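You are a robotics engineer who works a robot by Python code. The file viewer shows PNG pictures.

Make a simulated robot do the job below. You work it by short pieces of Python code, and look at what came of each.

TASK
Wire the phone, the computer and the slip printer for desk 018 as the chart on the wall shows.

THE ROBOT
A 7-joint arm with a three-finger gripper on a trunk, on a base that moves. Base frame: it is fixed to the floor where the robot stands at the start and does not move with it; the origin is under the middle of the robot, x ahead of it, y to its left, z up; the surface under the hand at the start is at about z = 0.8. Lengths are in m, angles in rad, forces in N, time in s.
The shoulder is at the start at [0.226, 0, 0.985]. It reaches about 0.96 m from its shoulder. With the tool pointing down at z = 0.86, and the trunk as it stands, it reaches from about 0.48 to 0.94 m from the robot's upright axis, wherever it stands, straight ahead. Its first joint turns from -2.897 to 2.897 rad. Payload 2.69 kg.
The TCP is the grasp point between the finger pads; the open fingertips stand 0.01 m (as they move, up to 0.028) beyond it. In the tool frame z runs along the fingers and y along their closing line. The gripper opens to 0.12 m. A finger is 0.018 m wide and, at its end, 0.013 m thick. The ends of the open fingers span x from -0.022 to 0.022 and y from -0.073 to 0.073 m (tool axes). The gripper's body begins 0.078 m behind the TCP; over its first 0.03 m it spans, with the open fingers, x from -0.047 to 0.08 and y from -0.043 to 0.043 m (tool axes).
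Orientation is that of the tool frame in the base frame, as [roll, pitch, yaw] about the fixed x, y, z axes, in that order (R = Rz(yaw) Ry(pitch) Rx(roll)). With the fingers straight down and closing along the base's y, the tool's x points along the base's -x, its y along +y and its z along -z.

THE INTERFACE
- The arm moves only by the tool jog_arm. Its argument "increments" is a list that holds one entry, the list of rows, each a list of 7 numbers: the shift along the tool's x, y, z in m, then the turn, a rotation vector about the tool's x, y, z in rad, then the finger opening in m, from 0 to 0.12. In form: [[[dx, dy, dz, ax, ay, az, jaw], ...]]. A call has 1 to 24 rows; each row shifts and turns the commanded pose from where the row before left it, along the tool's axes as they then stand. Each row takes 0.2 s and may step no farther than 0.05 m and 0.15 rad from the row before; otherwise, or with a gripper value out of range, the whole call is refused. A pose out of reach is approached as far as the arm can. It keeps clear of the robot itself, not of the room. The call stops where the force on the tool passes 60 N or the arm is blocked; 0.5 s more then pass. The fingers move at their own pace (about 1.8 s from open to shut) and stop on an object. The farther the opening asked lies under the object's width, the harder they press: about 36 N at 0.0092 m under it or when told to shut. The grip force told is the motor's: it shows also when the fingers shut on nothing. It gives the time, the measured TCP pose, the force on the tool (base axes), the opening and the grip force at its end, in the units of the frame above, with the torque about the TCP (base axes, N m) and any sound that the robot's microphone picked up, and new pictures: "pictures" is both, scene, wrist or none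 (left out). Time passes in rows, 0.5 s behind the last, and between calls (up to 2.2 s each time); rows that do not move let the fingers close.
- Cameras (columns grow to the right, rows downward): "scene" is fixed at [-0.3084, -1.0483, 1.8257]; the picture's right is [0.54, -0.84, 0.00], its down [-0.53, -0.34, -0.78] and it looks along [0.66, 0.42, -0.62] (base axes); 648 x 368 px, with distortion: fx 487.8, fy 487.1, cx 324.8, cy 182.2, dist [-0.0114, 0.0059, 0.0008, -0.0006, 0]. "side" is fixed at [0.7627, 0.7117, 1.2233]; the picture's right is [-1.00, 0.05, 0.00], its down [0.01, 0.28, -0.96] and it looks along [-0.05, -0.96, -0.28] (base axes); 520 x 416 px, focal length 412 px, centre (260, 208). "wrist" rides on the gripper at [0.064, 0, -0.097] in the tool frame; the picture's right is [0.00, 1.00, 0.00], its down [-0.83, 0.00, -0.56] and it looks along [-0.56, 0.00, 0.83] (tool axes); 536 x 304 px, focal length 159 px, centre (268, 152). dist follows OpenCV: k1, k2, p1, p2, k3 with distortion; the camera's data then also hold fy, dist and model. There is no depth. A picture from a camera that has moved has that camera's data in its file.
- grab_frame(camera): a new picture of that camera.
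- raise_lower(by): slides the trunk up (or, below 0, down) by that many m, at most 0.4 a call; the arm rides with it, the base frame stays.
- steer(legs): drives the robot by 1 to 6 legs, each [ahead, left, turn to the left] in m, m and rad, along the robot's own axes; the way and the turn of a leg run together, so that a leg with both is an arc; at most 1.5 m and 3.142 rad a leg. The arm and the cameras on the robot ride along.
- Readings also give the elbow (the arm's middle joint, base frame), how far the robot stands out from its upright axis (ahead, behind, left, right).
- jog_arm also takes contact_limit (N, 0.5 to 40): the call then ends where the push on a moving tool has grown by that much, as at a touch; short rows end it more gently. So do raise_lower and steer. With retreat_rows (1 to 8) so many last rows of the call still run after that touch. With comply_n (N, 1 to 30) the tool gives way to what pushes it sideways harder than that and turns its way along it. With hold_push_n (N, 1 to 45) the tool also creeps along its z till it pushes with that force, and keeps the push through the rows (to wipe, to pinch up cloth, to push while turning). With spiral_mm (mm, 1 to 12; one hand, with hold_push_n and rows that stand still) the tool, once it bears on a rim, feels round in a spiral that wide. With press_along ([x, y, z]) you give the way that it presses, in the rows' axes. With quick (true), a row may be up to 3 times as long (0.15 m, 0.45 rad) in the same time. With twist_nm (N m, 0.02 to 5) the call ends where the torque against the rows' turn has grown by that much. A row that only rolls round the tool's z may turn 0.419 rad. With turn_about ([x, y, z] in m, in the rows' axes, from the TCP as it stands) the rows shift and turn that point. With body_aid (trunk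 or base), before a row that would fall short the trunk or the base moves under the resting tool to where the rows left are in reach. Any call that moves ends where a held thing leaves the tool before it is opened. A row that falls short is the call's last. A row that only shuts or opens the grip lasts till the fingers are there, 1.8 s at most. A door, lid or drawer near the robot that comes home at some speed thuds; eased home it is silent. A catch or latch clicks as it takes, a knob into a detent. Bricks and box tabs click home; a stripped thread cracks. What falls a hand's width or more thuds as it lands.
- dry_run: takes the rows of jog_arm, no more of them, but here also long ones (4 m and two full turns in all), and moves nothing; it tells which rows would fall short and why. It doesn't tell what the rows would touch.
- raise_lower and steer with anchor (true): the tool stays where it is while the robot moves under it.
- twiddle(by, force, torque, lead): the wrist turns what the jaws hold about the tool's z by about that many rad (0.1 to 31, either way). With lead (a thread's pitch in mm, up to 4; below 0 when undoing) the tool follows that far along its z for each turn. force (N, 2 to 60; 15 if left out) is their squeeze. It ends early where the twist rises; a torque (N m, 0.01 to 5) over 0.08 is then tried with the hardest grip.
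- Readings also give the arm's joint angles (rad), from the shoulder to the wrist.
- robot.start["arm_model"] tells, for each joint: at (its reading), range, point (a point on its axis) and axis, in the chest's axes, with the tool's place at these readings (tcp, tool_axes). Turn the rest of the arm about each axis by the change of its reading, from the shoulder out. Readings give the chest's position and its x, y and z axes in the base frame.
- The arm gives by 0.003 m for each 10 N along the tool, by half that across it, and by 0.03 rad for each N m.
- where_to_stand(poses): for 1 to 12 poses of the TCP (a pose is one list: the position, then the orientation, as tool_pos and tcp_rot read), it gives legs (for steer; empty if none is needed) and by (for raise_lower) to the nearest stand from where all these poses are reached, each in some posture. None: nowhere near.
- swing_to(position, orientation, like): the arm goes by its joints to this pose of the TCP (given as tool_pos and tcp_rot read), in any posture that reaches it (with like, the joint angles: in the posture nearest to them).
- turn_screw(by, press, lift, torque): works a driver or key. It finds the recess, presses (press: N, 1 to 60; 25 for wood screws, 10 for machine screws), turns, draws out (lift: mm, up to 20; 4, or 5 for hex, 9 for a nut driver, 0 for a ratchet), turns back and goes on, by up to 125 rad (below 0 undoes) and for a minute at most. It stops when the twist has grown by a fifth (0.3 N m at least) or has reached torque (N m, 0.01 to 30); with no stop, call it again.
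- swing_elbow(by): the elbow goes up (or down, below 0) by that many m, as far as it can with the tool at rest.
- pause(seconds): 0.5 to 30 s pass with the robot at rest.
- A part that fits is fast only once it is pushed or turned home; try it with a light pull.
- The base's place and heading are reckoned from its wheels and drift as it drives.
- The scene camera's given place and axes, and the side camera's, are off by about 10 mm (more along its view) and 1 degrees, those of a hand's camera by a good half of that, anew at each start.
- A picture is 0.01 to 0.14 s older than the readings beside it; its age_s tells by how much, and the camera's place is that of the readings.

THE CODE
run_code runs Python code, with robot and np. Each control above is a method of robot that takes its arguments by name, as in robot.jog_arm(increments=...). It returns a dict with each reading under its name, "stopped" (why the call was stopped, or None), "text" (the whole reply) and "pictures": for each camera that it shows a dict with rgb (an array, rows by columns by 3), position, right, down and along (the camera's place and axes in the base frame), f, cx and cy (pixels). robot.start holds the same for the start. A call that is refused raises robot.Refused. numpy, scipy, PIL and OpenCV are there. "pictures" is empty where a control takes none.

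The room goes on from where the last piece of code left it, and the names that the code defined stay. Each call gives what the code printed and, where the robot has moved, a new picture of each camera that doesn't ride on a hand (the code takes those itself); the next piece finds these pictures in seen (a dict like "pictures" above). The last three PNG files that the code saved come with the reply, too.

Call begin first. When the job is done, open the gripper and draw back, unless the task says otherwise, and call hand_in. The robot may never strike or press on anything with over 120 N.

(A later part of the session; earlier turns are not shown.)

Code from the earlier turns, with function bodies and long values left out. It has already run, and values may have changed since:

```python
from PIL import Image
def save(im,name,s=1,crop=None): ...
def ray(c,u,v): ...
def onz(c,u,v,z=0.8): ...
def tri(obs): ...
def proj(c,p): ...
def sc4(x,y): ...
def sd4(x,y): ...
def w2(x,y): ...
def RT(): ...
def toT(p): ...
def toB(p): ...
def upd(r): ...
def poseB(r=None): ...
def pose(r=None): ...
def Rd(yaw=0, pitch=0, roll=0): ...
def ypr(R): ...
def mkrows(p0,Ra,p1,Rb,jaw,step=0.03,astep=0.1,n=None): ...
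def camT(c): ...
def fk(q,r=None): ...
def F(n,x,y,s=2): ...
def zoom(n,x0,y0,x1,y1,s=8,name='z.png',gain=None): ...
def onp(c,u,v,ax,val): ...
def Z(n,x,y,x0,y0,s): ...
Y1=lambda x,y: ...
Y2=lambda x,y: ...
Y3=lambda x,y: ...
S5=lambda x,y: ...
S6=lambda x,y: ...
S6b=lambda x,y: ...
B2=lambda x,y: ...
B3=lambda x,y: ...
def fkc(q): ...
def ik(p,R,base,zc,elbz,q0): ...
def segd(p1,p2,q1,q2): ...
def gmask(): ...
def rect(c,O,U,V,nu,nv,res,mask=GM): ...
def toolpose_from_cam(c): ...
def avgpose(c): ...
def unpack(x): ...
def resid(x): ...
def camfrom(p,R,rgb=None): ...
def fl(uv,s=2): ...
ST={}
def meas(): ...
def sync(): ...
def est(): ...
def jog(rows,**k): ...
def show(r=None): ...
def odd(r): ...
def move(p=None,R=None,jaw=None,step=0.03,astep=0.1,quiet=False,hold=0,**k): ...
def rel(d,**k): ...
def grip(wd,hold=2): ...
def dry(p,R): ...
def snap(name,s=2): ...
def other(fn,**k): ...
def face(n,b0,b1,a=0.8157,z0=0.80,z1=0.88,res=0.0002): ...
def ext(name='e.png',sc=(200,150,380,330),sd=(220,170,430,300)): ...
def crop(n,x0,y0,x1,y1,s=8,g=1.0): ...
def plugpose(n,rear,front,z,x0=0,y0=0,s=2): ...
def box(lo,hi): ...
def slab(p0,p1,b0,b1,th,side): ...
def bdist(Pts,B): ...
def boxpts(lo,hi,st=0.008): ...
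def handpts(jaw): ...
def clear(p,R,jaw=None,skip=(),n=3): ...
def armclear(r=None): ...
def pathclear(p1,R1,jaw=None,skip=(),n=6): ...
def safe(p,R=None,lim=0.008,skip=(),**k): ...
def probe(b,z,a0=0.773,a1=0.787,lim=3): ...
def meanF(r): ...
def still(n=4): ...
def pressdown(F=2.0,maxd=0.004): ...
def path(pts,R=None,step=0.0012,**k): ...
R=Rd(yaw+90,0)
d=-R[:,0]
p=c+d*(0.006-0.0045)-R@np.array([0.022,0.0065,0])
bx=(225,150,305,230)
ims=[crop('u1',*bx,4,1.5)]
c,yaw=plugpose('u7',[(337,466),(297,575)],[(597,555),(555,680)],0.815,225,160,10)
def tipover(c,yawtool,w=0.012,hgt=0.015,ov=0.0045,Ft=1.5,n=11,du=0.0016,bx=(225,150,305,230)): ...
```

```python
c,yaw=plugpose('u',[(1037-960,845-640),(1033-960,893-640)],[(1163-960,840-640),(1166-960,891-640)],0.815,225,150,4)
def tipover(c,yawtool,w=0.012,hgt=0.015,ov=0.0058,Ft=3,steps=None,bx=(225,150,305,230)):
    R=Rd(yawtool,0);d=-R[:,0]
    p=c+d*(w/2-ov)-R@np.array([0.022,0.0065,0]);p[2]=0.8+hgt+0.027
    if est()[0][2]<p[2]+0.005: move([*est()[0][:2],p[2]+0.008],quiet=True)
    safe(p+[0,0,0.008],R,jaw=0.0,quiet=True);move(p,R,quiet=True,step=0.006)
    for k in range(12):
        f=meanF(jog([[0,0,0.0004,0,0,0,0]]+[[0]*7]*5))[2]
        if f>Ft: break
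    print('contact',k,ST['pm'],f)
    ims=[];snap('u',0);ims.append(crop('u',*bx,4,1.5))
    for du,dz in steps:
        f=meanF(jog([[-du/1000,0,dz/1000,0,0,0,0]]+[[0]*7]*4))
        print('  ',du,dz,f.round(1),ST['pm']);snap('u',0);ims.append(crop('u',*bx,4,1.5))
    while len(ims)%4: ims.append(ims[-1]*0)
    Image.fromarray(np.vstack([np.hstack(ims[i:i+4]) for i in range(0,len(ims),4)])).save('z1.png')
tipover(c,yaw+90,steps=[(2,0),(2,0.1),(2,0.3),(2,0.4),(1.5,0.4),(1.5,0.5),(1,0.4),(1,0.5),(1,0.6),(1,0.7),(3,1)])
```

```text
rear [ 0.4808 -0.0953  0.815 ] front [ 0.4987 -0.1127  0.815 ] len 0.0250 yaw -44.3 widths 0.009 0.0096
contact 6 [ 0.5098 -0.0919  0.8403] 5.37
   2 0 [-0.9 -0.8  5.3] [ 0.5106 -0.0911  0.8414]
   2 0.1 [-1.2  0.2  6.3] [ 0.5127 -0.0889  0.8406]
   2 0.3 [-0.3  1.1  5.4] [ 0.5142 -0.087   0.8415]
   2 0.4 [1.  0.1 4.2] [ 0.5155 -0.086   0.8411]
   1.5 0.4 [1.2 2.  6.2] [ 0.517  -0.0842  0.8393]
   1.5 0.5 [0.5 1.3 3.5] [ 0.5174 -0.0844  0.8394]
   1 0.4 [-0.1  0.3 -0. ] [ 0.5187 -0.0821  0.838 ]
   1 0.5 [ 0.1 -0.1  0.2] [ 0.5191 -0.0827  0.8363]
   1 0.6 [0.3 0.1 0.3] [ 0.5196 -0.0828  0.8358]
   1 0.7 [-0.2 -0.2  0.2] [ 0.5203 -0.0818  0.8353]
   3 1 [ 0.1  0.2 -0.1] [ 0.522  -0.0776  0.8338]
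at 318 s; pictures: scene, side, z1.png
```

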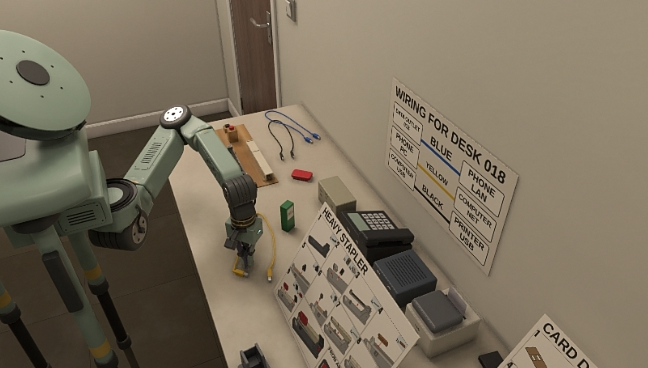

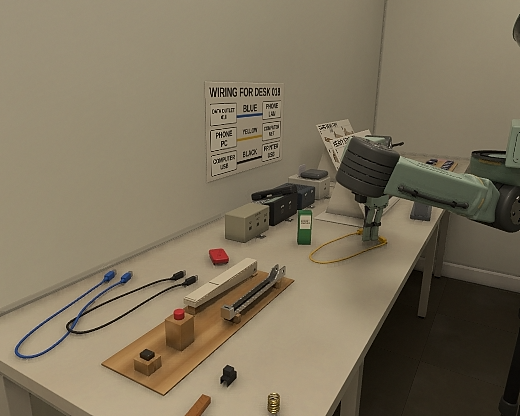

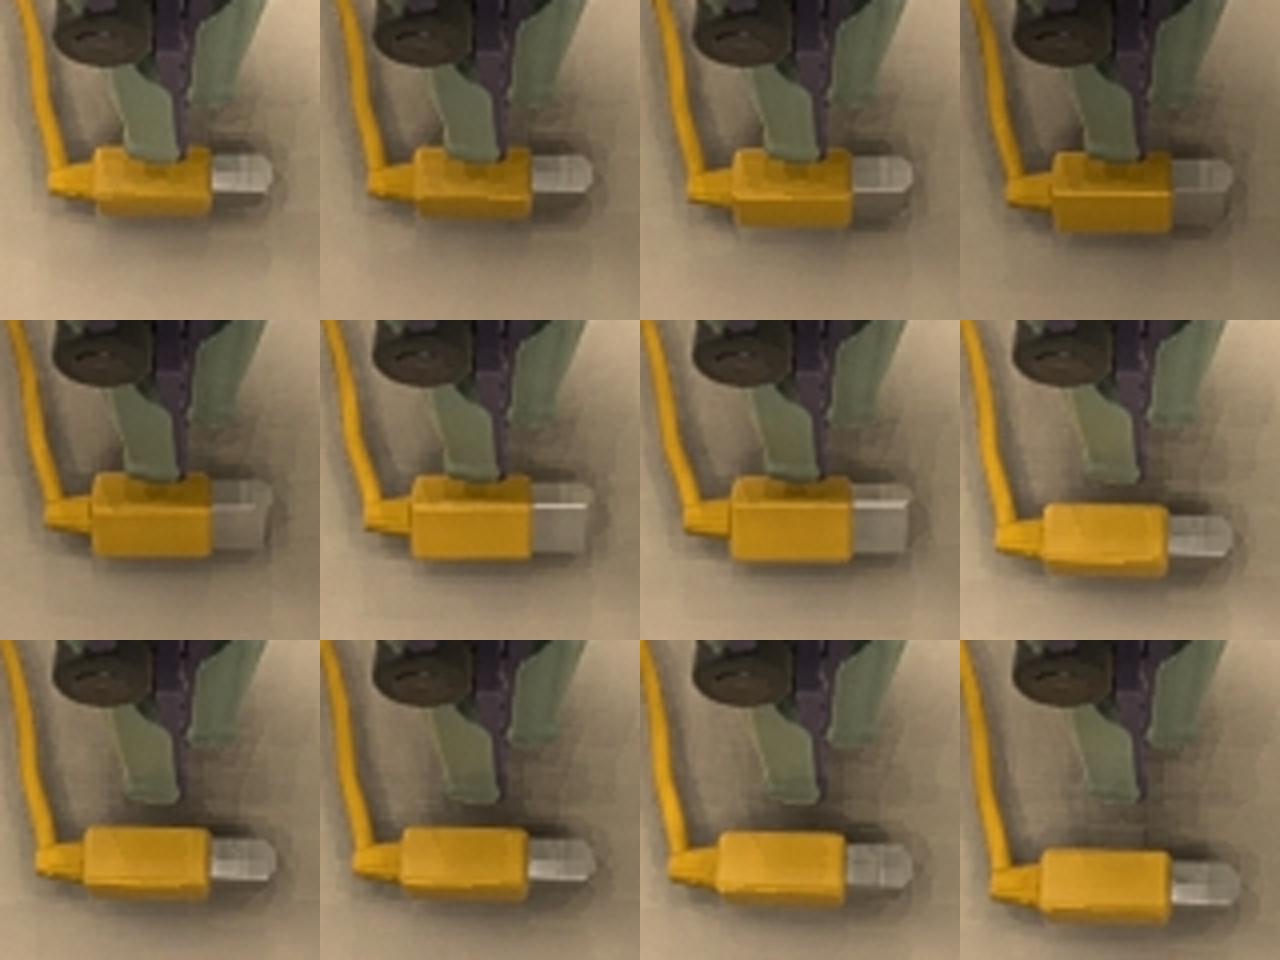

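```python
rel([0,0,0.03],quiet=True,jaw=0.05); snap('u7',0); zoom('u7',200,120,320,240,8,'z1.png',99.9)
```

```text
at 318 s; pictures: scene, side, z1.png
```

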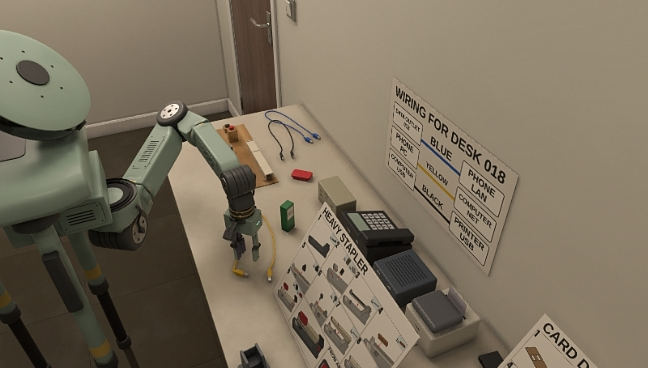

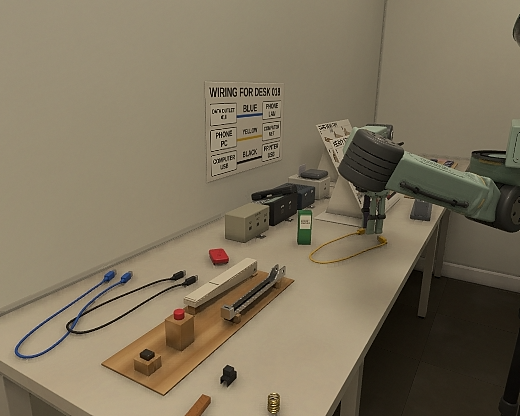

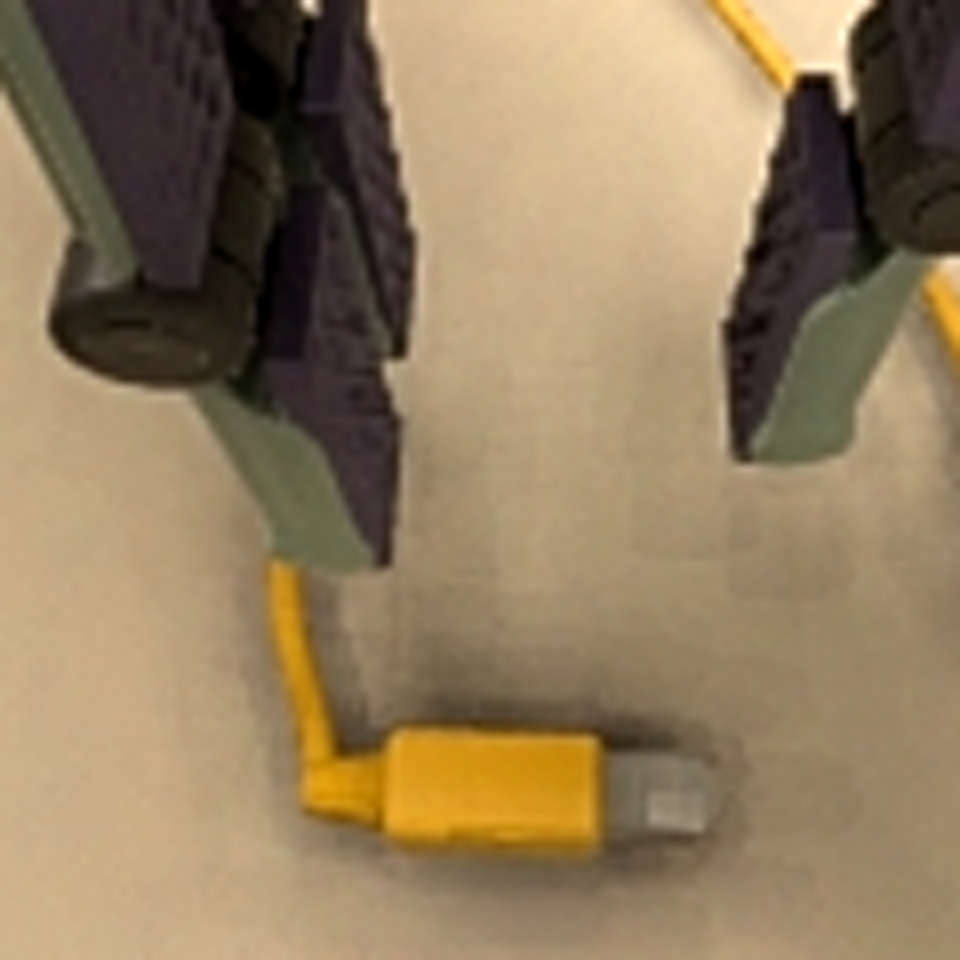

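```python
J=onz(*Z('u7',320,785,200,120,8),0.8075);C1=onz(*Z('u7',283,570,200,120,8),0.803);print(J,C1)
dv=C1-J;yw=np.degrees(np.arctan2(dv[1],dv[0]));print(yw)
R=Rd(yw,0);p=J-R[:,0]*0.031;p[2]=0.8292
safe(p+[0,0,0.025],R,jaw=0.022,quiet=True);move(p,R,step=0.008,quiet=True);snap('u0',0)
grip(0.008,0);grip(0.0,3);snap('u1',0)
rel([0,0,0.03],step=0.005);snap('u2',0)
rel([0,0,0.03],step=0.005,hold=5);snap('u3',0)
Image.fromarray(np.hstack([crop(n,235,140,325,240,4,1.5) for n in('u0','u1','u2','u3')])).save('z1.png');ext()
```

```text
[ 0.4746 -0.0852  0.8075] [ 0.4882 -0.0585  0.803 ]
62.9865130468002
t 321.3 T [ 0.4885 -0.0572  0.8292] ypr [63.1 -0.1  0.2] F [-0.2 -0.3 -0.1] w 0.0083 0.0 elb [0.412 0.296 1.096] q [-1.09  1.87  1.36  2.53  1.23  1.45  0.6 ] 
   >> mean force: [-0.28, 0.19, -0.09]
t 322.7 T [ 0.4885 -0.0573  0.8292] ypr [63.1 -0.1  0.2] F [ 0.1 -0.2 -0.3] w 0.0036 36.3 elb [0.412 0.296 1.096] q [-1.09  1.87  1.36  2.53  1.23  1.45  0.6 ] 
   >> mean force: [-0.23, 0.01, -0.03]
t 324.4 T [ 0.4887 -0.057   0.857 ] ypr [63.1 -0.1  0.2] F [-0.7 -0.5 -0.6] w 0.0036 36.2 elb [0.406 0.294 1.106] q [-1.1   1.89  1.26  2.51  1.13  1.49  0.62] 
t 326.9 T [ 0.4888 -0.0578  0.8885] ypr [63.1 -0.1  0.2] F [0.7 0.5 0.5] w 0.0036 35.9 elb [0.4   0.293 1.118] q [-1.11  1.91  1.17  2.47  1.05  1.54  0.64] 
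   >> mean force: [-0.05, -0.08, 0.04]
at 327 s; pictures: scene, side, z1.png, e.png
```

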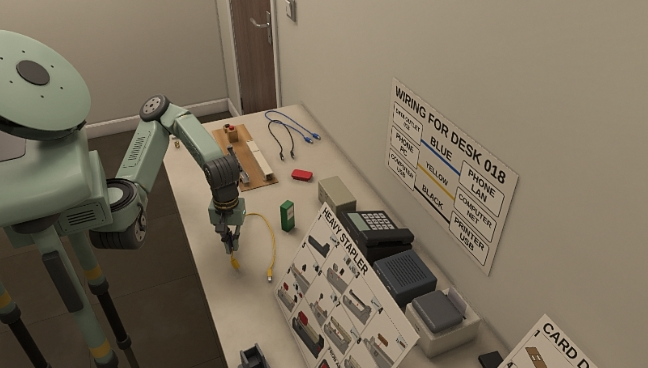

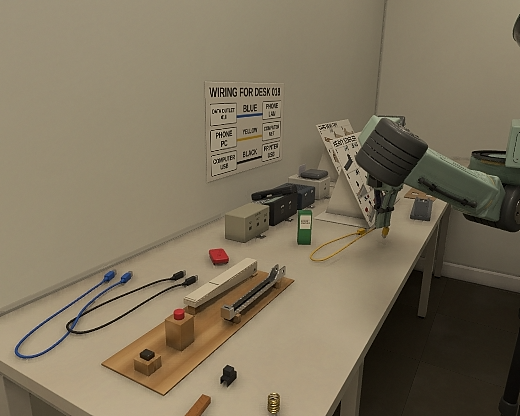

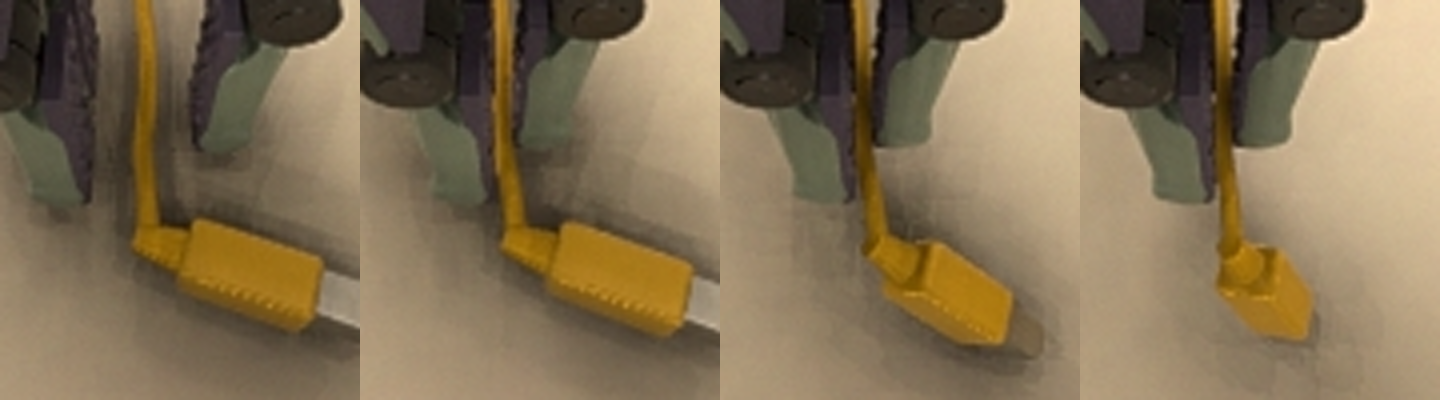

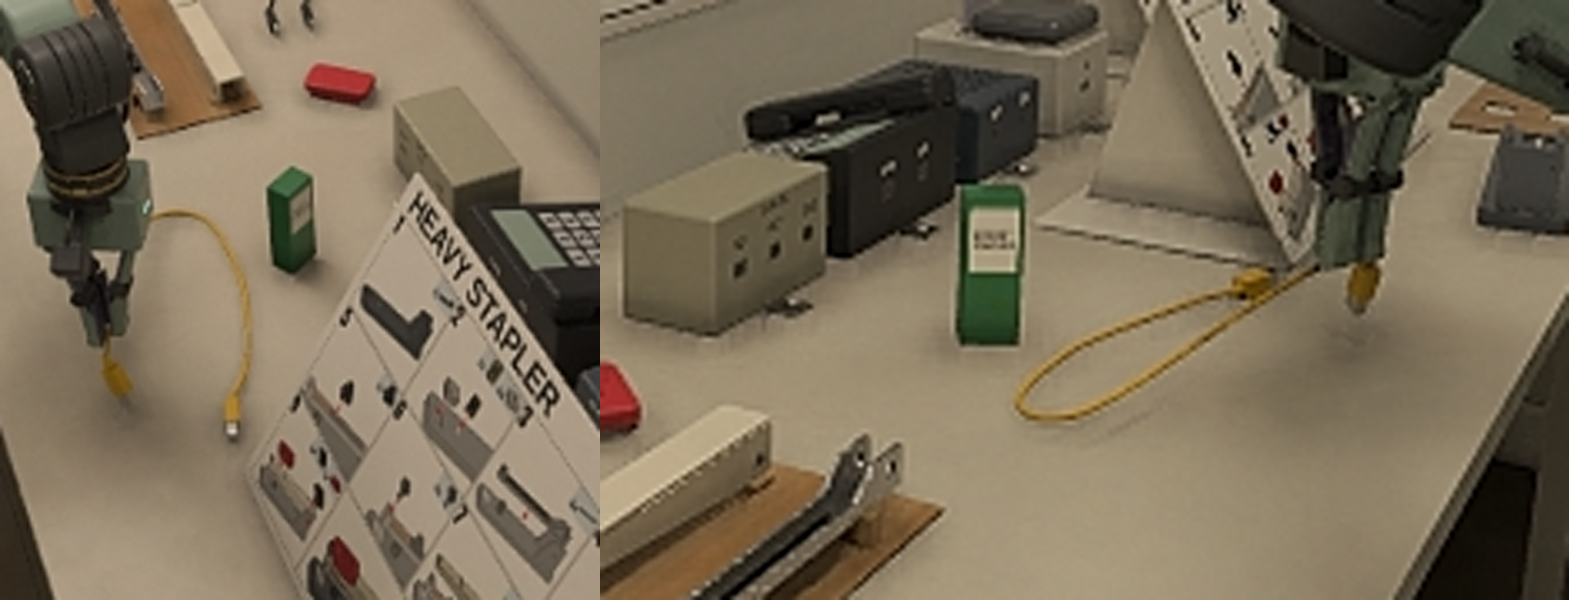

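```python
ims=[]
for i in range(4):
    upd(robot.pause(seconds=0.7+i)); snap('u%d'%i,0); ims.append(crop('u%d'%i,250,180,310,240,6,1.6))
Image.fromarray(np.hstack(ims)).save('z1.png');ext(sc=(205,225,275,295),sd=(345,190,415,260))
```

```text
at 337 s; pictures: scene, side, z1.png, e.png
```

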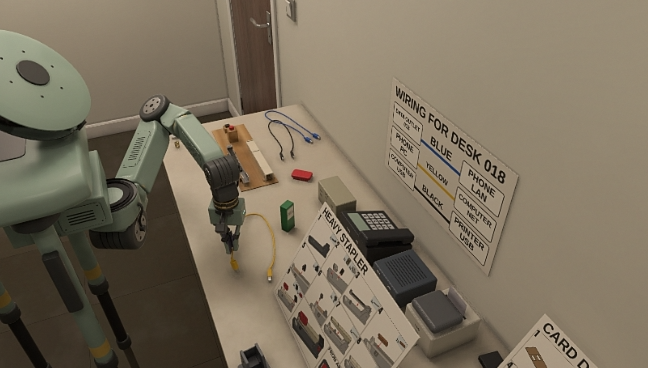

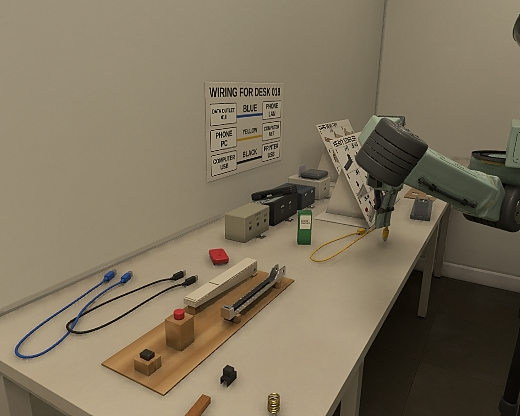

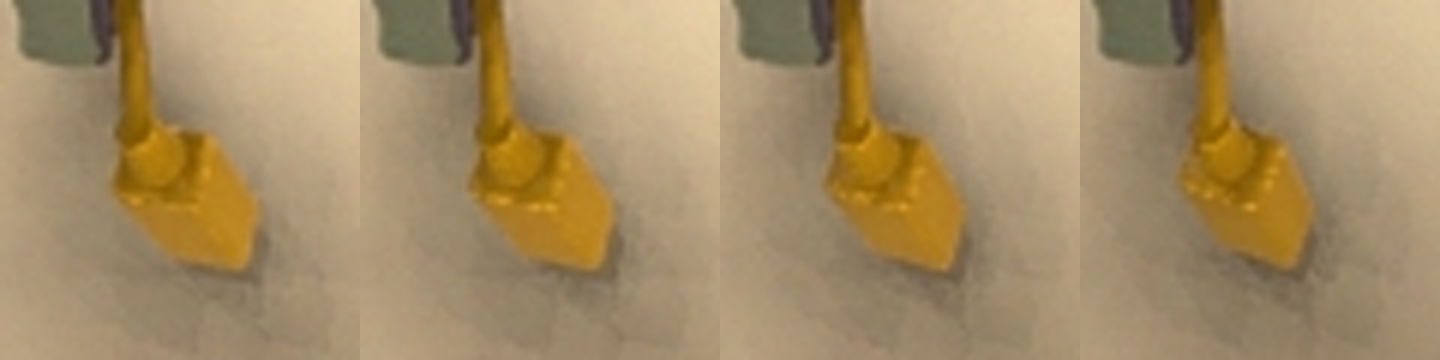

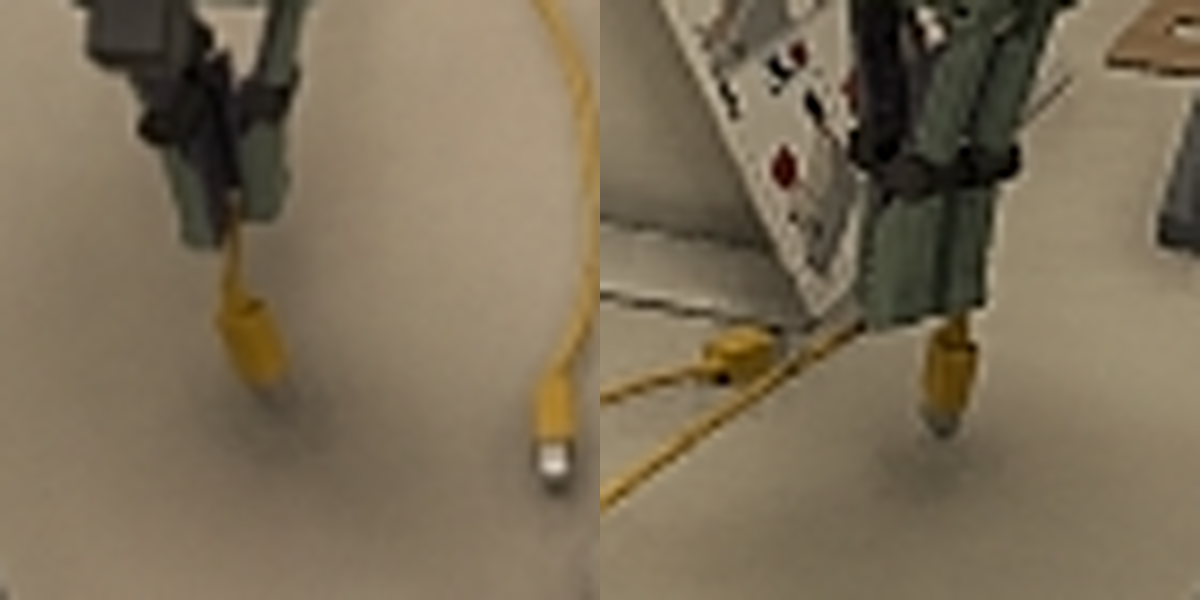

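```python
rel([0,0,0.02],step=0.004,hold=3)
ims=[]
for i in range(4):
    snap('u%d'%i,0); ims.append(crop('u%d'%i,250,180,310,240,6,1.6)); upd(robot.pause(seconds=1.0))
Image.fromarray(np.hstack(ims)).save('z1.png');ext(sc=(205,220,275,290),sd=(345,185,415,255))
```

```text
t 341.8 T [ 0.4877 -0.0585  0.9087] ypr [63.1 -0.1  0.2] F [1.1 0.  0.6] w 0.0036 35.9 elb [0.4   0.29  1.125] q [-1.11  1.92  1.12  2.44  1.    1.58  0.65] 
   >> mean force: [0.24, 0.26, 0.15]
at 349 s; pictures: scene, side, z1.png, e.png
```

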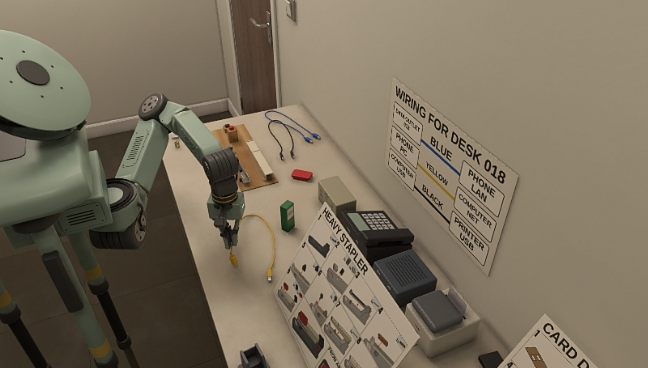

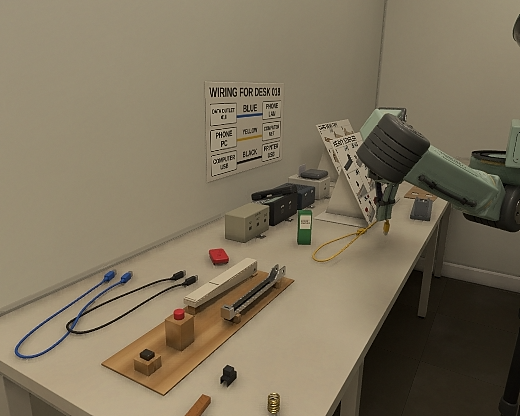

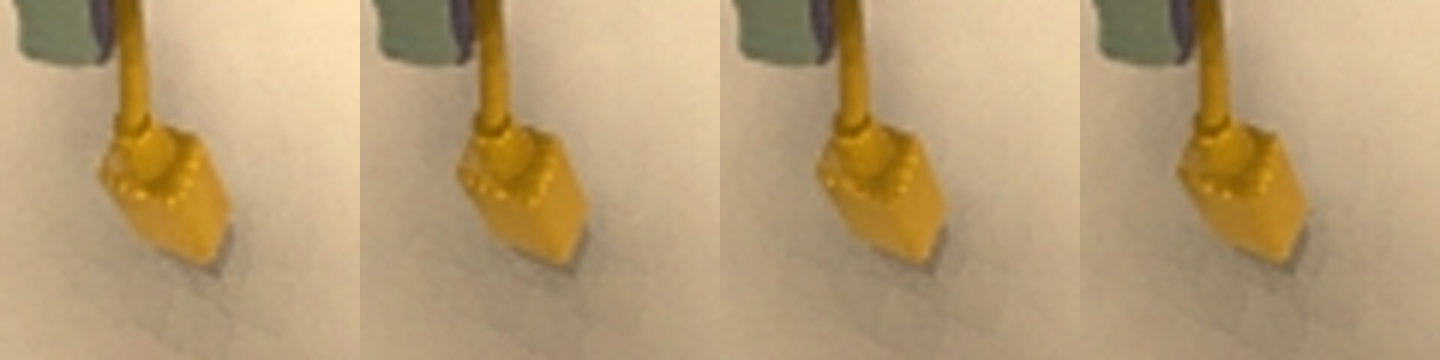

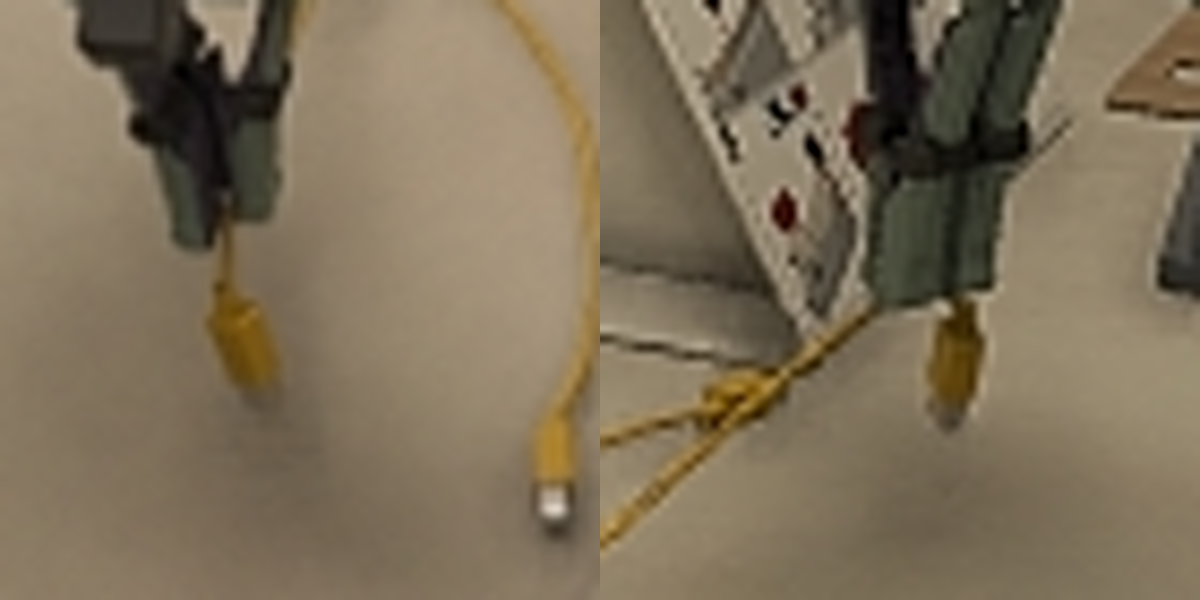

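```python
p0=est()[0];dv=np.array([np.cos(np.radians(112)),np.sin(np.radians(112)),0]);ims=[]
for i,(u,z) in enumerate([(0,0.884),(0.02,0.874),(0.035,0.86),(0.045,0.847),(0.05,0.834)]):
    q=p0+dv*u;q[2]=z;move(q,step=0.004,quiet=True);snap('u%d'%i,0);ims.append(crop('u%d'%i,245,170,335,250,5,1.5))
grip(0.025,1);rel([0,0,0.03],step=0.008,quiet=True);snap('u7',0);ims.append(crop('u7',245,170,335,250,5,1.5))
Image.fromarray(np.vstack([np.hstack(ims[:3]),np.hstack(ims[3:])])).save('z1.png')
```

```text
t 355.3 T [ 0.4763 -0.0219  0.8558] ypr [63.1 -0.1  0.2] F [ 0.6 -0.6  0.5] w 0.0036 36.5 elb [0.366 0.324 1.09 ] q [-1.24  1.83  1.22  2.56  1.14  1.54  0.7 ] 
   >> out of reach, approached as far as the arm can: row 3 (row 3: joint 4 at its end (1 is at the shoulder); short by 0.005 m and 0.0 rad)
t 355.9 T [ 0.4766 -0.0205  0.8528] ypr [63.1 -0.1  0.7] F [ 0.1  0.4 -0.4] w 0.0036 36.1 elb [0.366 0.321 1.088] q [-1.24  1.83  1.24  2.56  1.15  1.54  0.7 ] 
   >> out of reach, approached as far as the arm can: row 2 (row 2: joint 4 at its end (1 is at the shoulder); short by 0.004 m and 0.0 rad)
t 357.0 T [ 0.4766 -0.0205  0.8528] ypr [63.1 -0.1  0.7] F [-0.7 -0.8  0.4] w 0.0243 0.0 elb [0.362 0.322 1.089] q [-1.24  1.83  1.24  2.56  1.15  1.54  0.7 ] 
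   >> mean force: [0.05, 0.24, -0.49]
at 358 s; pictures: scene, side, z1.png
```

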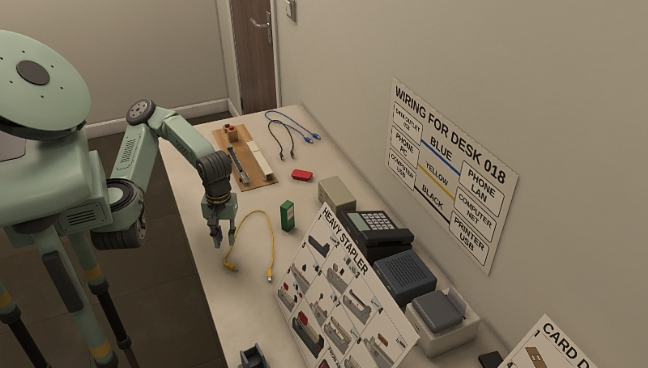

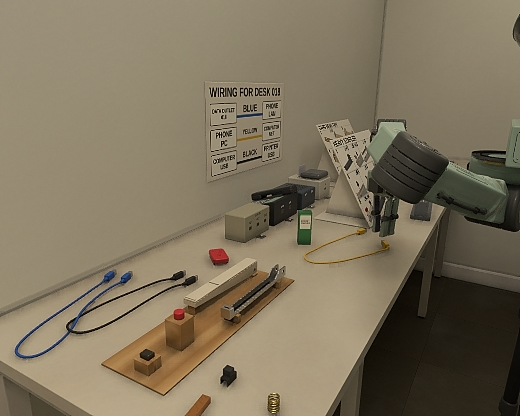

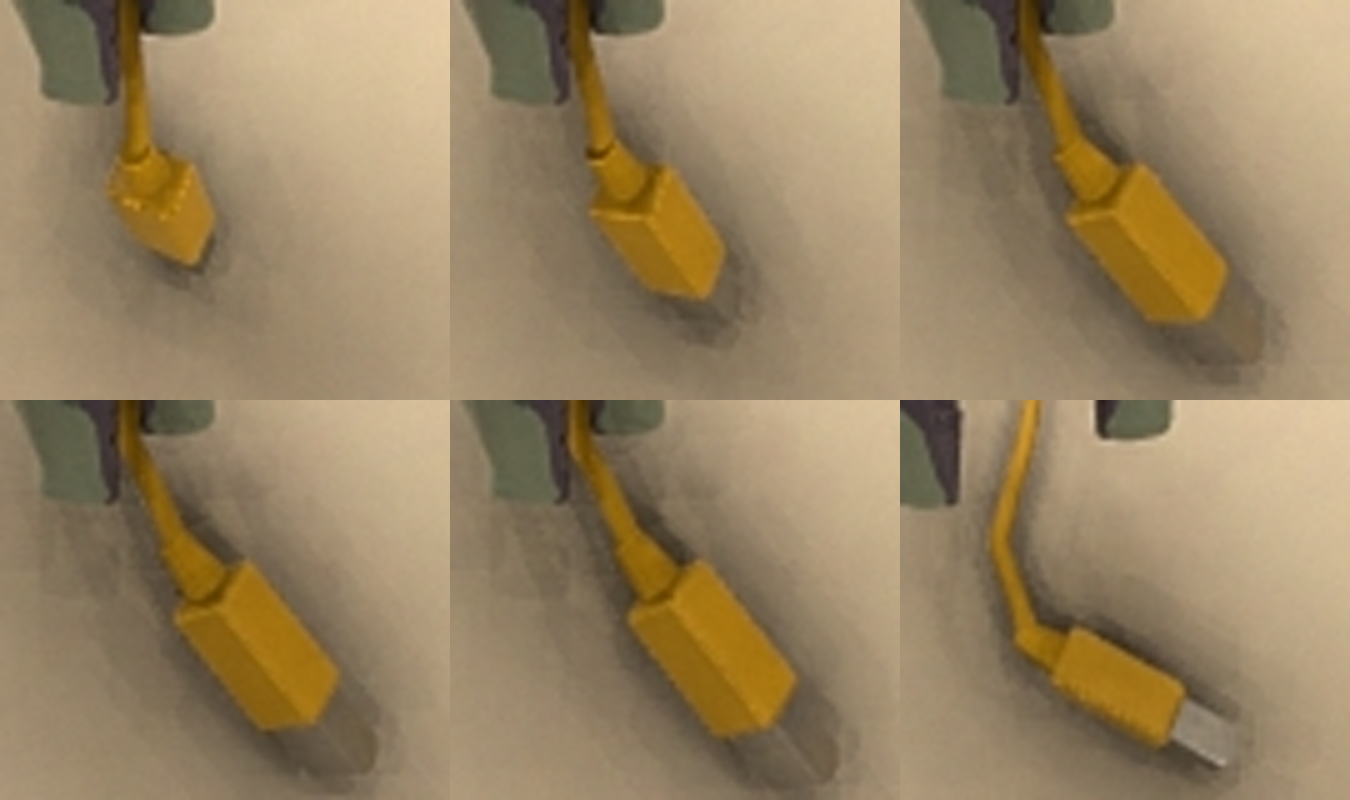

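```python
safe([0.50,-0.055,0.86],Rd(100,0),jaw=0.05); snap('u7',0); zoom('u7',215,140,335,260,8,'z1.png',99.9)
```

```text
t 360.0 T [ 0.498  -0.0547  0.8593] ypr [100.1  -0.1   0. ] F [-1.4 -1.   1. ] w 0.0503 0.0 elb [0.403 0.293 1.107] q [-1.1   1.89  1.28  2.48  1.15  1.49  0.  ] 
    clr (0.104, 'cam', 'board') (0.238, 'fore', 'board', np.float64(0.0))
at 360 s; pictures: scene, side, z1.png
```

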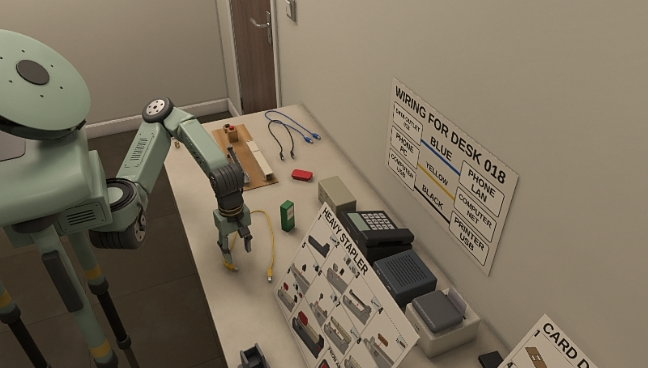

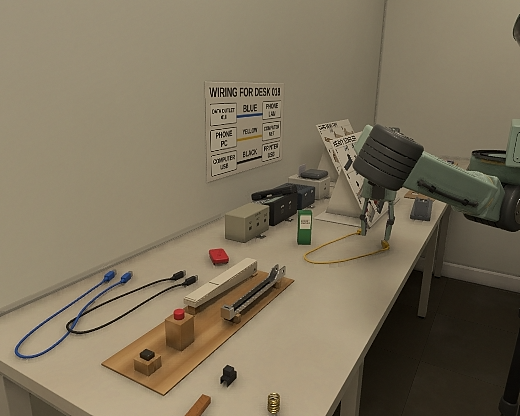

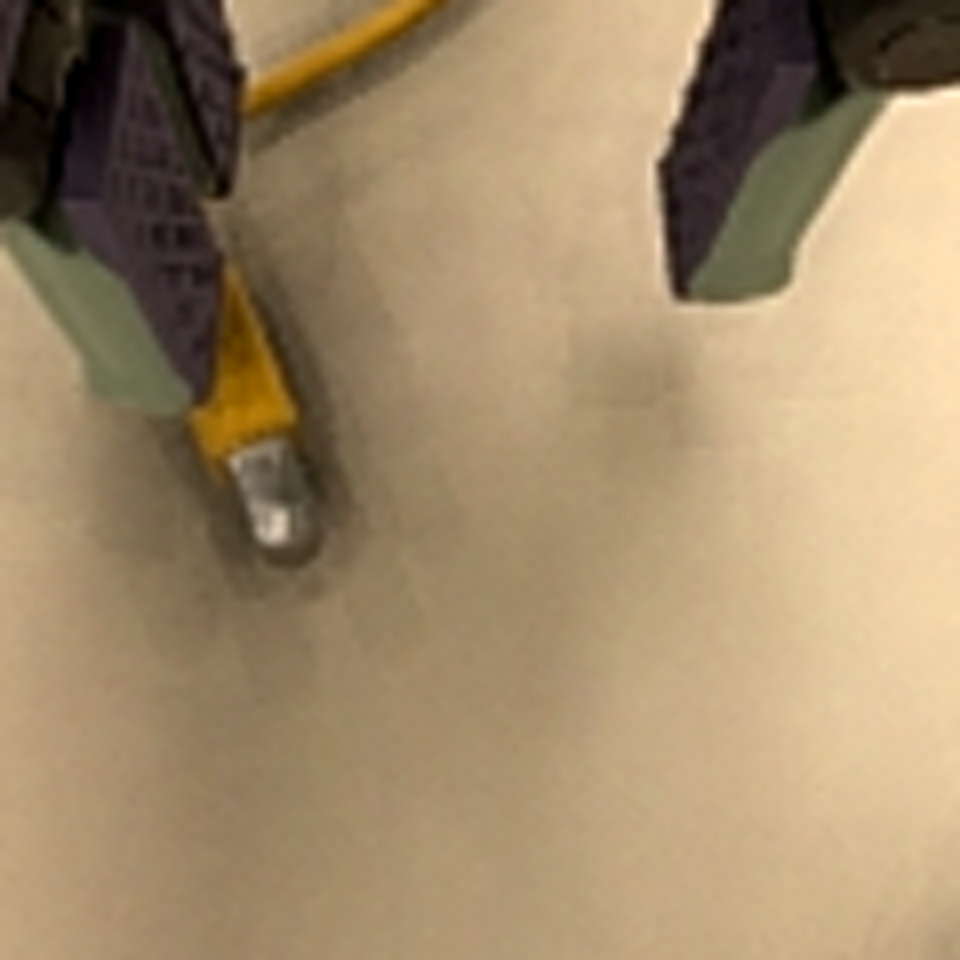

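```python
safe([0.49,-0.075,0.865],Rd(30,0),jaw=0.05,quiet=True)
safe([0.49,-0.075,0.86],Rd(-50,0),jaw=0.05); snap('u7',0); zoom('u7',220,130,320,230,10,'z1.png',99.9)
```

```text
t 366.1 T [ 0.4916 -0.0762  0.8599] ypr [-50.4   0.1  -0.1] F [ 0.2  1.2 -0.5] w 0.0503 0.0 elb [0.455 0.279 1.03 ] q [-0.95  1.66  1.21  2.49  1.23  1.71  2.46] 
    clr (0.101, 'fing', 'board') (0.206, 'fore', 'jig', np.float64(1.0))
at 366 s; pictures: scene, side, z1.png
```

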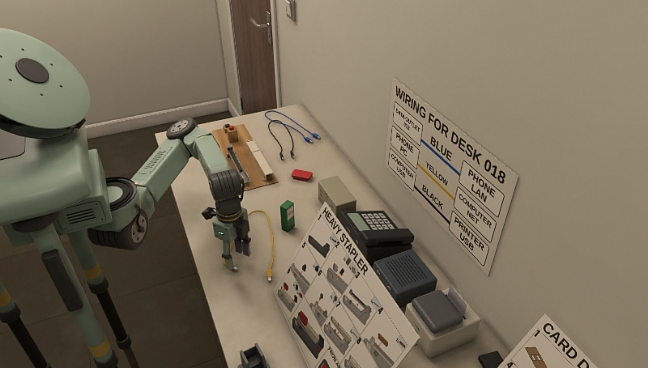

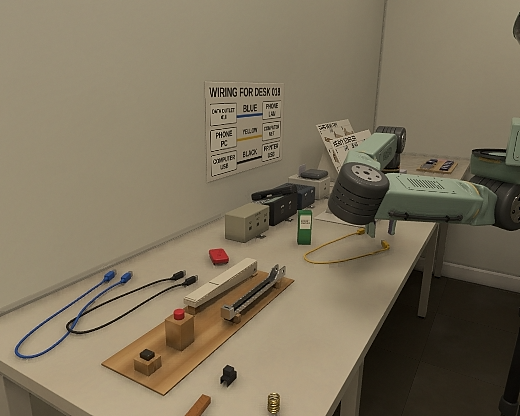

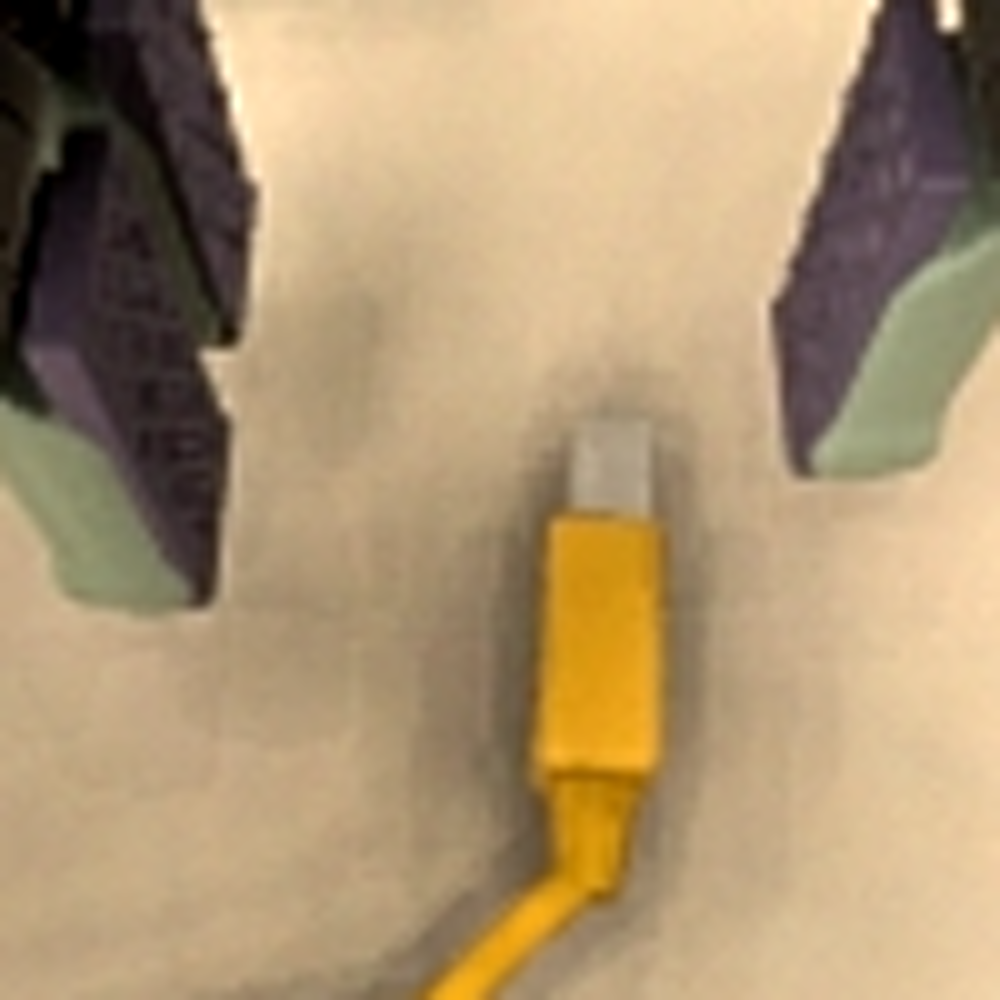

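```python
c,yaw=plugpose('u7',[(538,765),(660,770)],[(550,515),(663,520)],0.815,220,130,10)
R=Rd(yaw,0);fw=-R[:,0]
p=c+fw*0.0125-fw*0.022;p[2]=0.8305
safe(p+[0,0,0.025],R,jaw=0.028,quiet=True); move(p,R,step=0.008,quiet=True)
grip(0.016,0);grip(0.002,2)
rel([0,0,0.03],step=0.01,quiet=True)
PL=np.array([-0.01,0,0.0235])
tgt=np.array([0.575,-0.06,0.865])
safe(tgt-Rd(0,0,0)@PL,Rd(0,0,0),step=0.015);ext('e0.png')
dry(tgt-Rd(0,0,-45)@PL,Rd(0,0,-45));dry(tgt-Rd(0,0,-85)@PL,Rd(0,0,-85))
print(clear(tgt-Rd(0,0,-85)@PL,Rd(0,0,-85)))
```

```text
rear [ 0.4647 -0.0582  0.815 ] front [ 0.4796 -0.0786  0.815 ] len 0.0252 yaw -53.9 widths 0.0115 0.0116
t 367.4 T [ 0.4679 -0.0618  0.8572] ypr [-53.9  -0.2  -0.3] F [-0.4  1.3 -0.1] w 0.0275 0.1 elb [0.44  0.29  1.025] q [-1.01  1.63  1.18  2.56  1.2   1.73  2.5 ] 
   >> out of reach, approached as far as the arm can: row 1 (row 1: joint 4 at its end (1 is at the shoulder); short by 0.008 m and 0.0 rad)
t 368.0 T [ 0.468  -0.0618  0.8572] ypr [-53.9  -0.2  -0.3] F [ 0.4  0.5 -0.7] w 0.0156 0.2 elb [0.44  0.29  1.025] q [-1.01  1.63  1.18  2.56  1.2   1.73  2.5 ] 
   >> mean force: [0.18, -0.24, -0.05]
t 369.2 T [ 0.468  -0.0618  0.8572] ypr [-53.9  -0.2  -0.3] F [ 0.9  0.  -0.6] w 0.0 29.2 elb [0.44  0.29  1.025] q [-1.01  1.63  1.18  2.56  1.2   1.73  2.5 ] 
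   >> mean force: [0.12, -0.04, -0.14]
t 372.8 T [ 0.5664 -0.0577  0.8887] ypr [-0.1 -0.2  0. ] F [ 0.4  0.  -0.1] w 0.0 29.1 elb [0.44  0.276 1.085] q [-0.99  1.83  1.26  2.25  1.18  1.64  1.85] 
    clr (0.082, 'fing', 'green') (0.199, 'fore', 'board', np.float64(0.0))
every row is in reach
every row is in reach
[(0.004, 'wrist', 'jig'), (0.04, 'side', 'green'), (0.06, 'body', 'green')]
at 373 s; pictures: scene, side, e0.png
```

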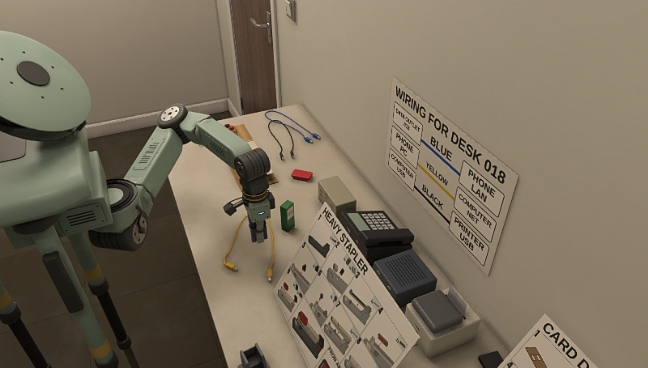

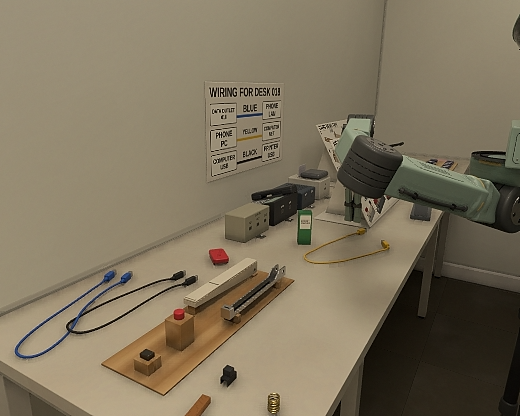

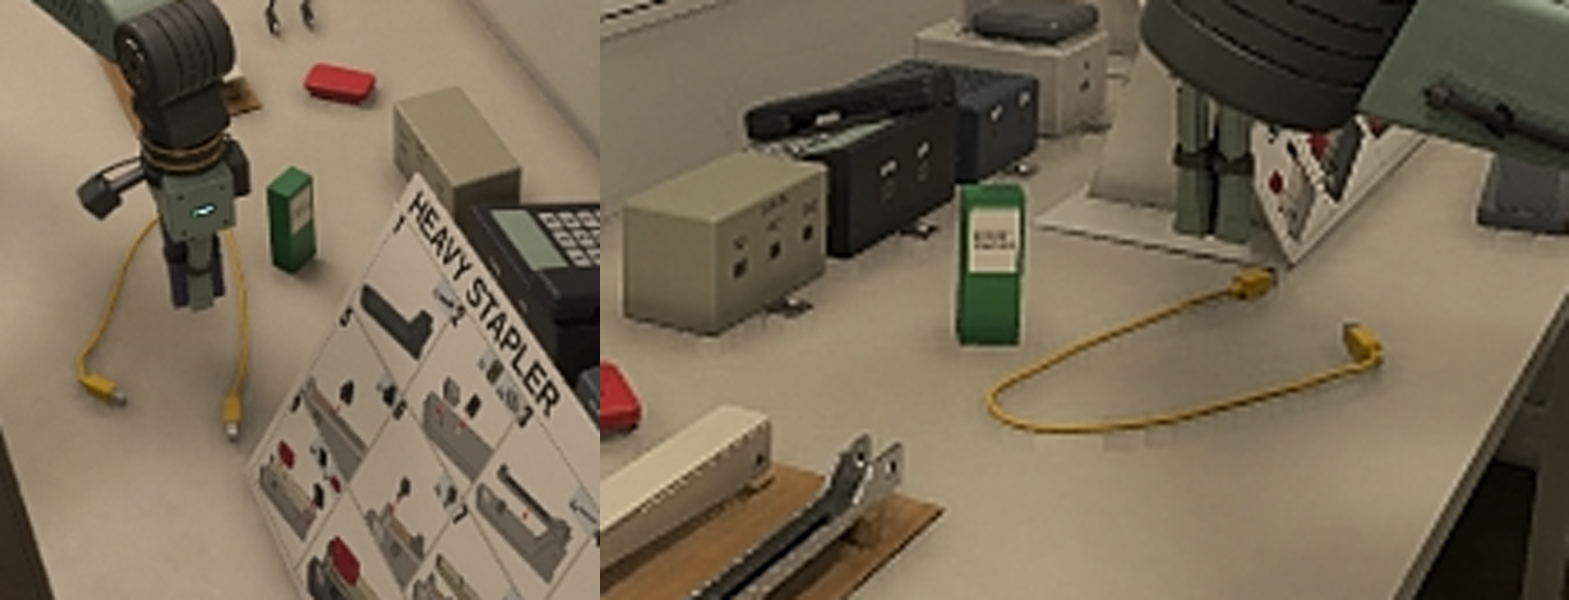

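```python
_move=move
def move(p=None,R=None,ok=False,**k):
    r=_move(p,R,**k)
    if not ok and 'contact_limit' not in k and (r['stopped'] or 'out of reach' in r['text']): raise Exception('move fell short')
    return r
def grasp_pose(c,yaw,front=-0.022,pitch=0,L=0.025,clr=0.002,rev=False):
    # c: centre of plug body (xy); front: tool-x of the body's front face (in the level frame)
    R=Rd(yaw+(180 if rev else 0),pitch);fw=np.array([np.cos(np.radians(yaw)),np.sin(np.radians(yaw)),0])
    tipc=R@np.array([0,0,0.028])
    low=min((R@np.array([x,0,0.028]))[2] for x in(-0.022,0.022))
    q=c+fw*(L/2+front);p=q-tipc;p[2]=0.8+clr-low
    return p,R
p,R=grasp_pose(c,yaw,pitch=-8,clr=0.0015)
safe(p+[0,0,0.025],R,jaw=0.028,quiet=True); move(p,R,step=0.008)
grip(0.016,0);r=grip(0.002,2);assert r['width']>0.008
p_,R_=est();PL=R_.T@(np.r_[c[:2],0.8075]-p_);RP=R_.T@Rd(yaw,0);print(PL)
rel([0,0,0.03],step=0.01,quiet=True)
tgt=np.array([0.565,-0.07,0.865])
def plugto(tgt,Rp,**k):
    R=Rp@RP.T; return safe(np.array(tgt)-R@PL,R,**k)
plugto(tgt,Rd(0,0,0),step=0.015);ext('e0.png')
plugto(tgt,Rd(0,0,-45),astep=0.06);ext('e1.png')
plugto(tgt,Rd(0,0,-80),astep=0.06);ext('e2.png');snap('u0')
Image.fromarray(np.vstack([np.array(Image.open('e%d.png'%i).resize((1044,400))) for i in range(3)])).save('z1.png')
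```

```text
t 376.3 T [ 0.4686 -0.0648  0.8324] ypr [-53.9  -8.   -0. ] F [ 0.1  0.7 -0.4] w 0.0282 0.0 elb [0.458 0.27  1.06 ] q [-0.93  1.75  1.34  2.52  1.2   1.67  2.49] 
t 377.1 T [ 0.4686 -0.0648  0.8325] ypr [-53.9  -7.9  -0. ] F [ 0.9 -0.2 -0.2] w 0.0161 0.4 elb [0.458 0.27  1.06 ] q [-0.93  1.75  1.34  2.52  1.2   1.67  2.49] 
   >> mean force: [-0.04, -0.06, 0.32]
t 378.3 T [ 0.4686 -0.0648  0.8325] ypr [-53.9  -7.9  -0. ] F [-0.1 -0.1  0.2] w 0.012 36.3 elb [0.458 0.27  1.06 ] q [-0.93  1.75  1.34  2.52  1.2   1.67  2.49] 
   >> mean force: [0.12, 0.13, 0.02]
[-0.0086  0.0006  0.0239]
t 382.0 T [ 0.5609 -0.0698  0.889 ] ypr [ 0.  -8.1  0.2] F [ 0.   0.9 -0.9] w 0.0123 35.5 elb [0.447 0.26  1.11 ] q [-0.94  1.9   1.34  2.17  1.04  1.61  1.89] 
    clr (0.088, 'body', 'green') (0.176, 'fore', 'board', np.float64(0.0))
t 385.2 T [ 0.5593 -0.0524  0.8842] ypr [ -0.1  -7.8 -45.1] F [ 0.  -0.2 -0.6] w 0.0123 36.0 elb [0.339 0.343 0.927] q [-1.33  1.38  1.28  2.21  0.94  1.4   2.3 ] 
    clr (0.039, 'side', 'green') (0.167, 'fore', 'jig', np.float64(0.41))
t 388.4 T [ 0.5584 -0.0479  0.8755] ypr [ -1.1  -6.6 -70.9] F [-0.2  0.6 -0.5] w 0.012 35.7 elb [0.285 0.323 0.823] q [-1.48  1.08  1.39  2.15  0.81  1.35  2.58] STOP stopped in row 10: the arm was blocked (forearm on something outside); the commanded pose is now the measured one
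   >> the forearm leant on something, up to 44 N
   >> hardest press of base, trunk or arm so far: 37 N
   >> stops so far: 1
   >> stopped in row 10: the arm was blocked (forearm on something outside); the commanded pose is now the measured one
Traceback (most recent call last):
  File "code63", line 24, in <module>
    plugto(tgt,Rd(0,0,-80),astep=0.06);ext('e2.png');snap('u0')
    ~~~~~~^^^^^^^^^^^^^^^^^^^^^^^^^^^^
  File "code63", line 21, in plugto
    R=Rp@RP.T; return safe(np.array(tgt)-R@PL,R,**k)
                      ~~~~^^^^^^^^^^^^^^^^^^^^^^^^^^
  File "code36", line 9, in safe
    r=move(p,R,**k)
  File "code63", line 5, in move
    if not ok and 'contact_limit' not in k and (r['stopped'] or 'out of reach' in r['text']): raise Exception('move fell short')
                                                                                              ^^^^^^^^^^^^^^^^^^^^^^^^^^^^^^^^^^
Exception: move fell short
at 388 s; hardest press of base, trunk or arm so far: 37 N; pictures: scene, side, e0.png, e1.png
```

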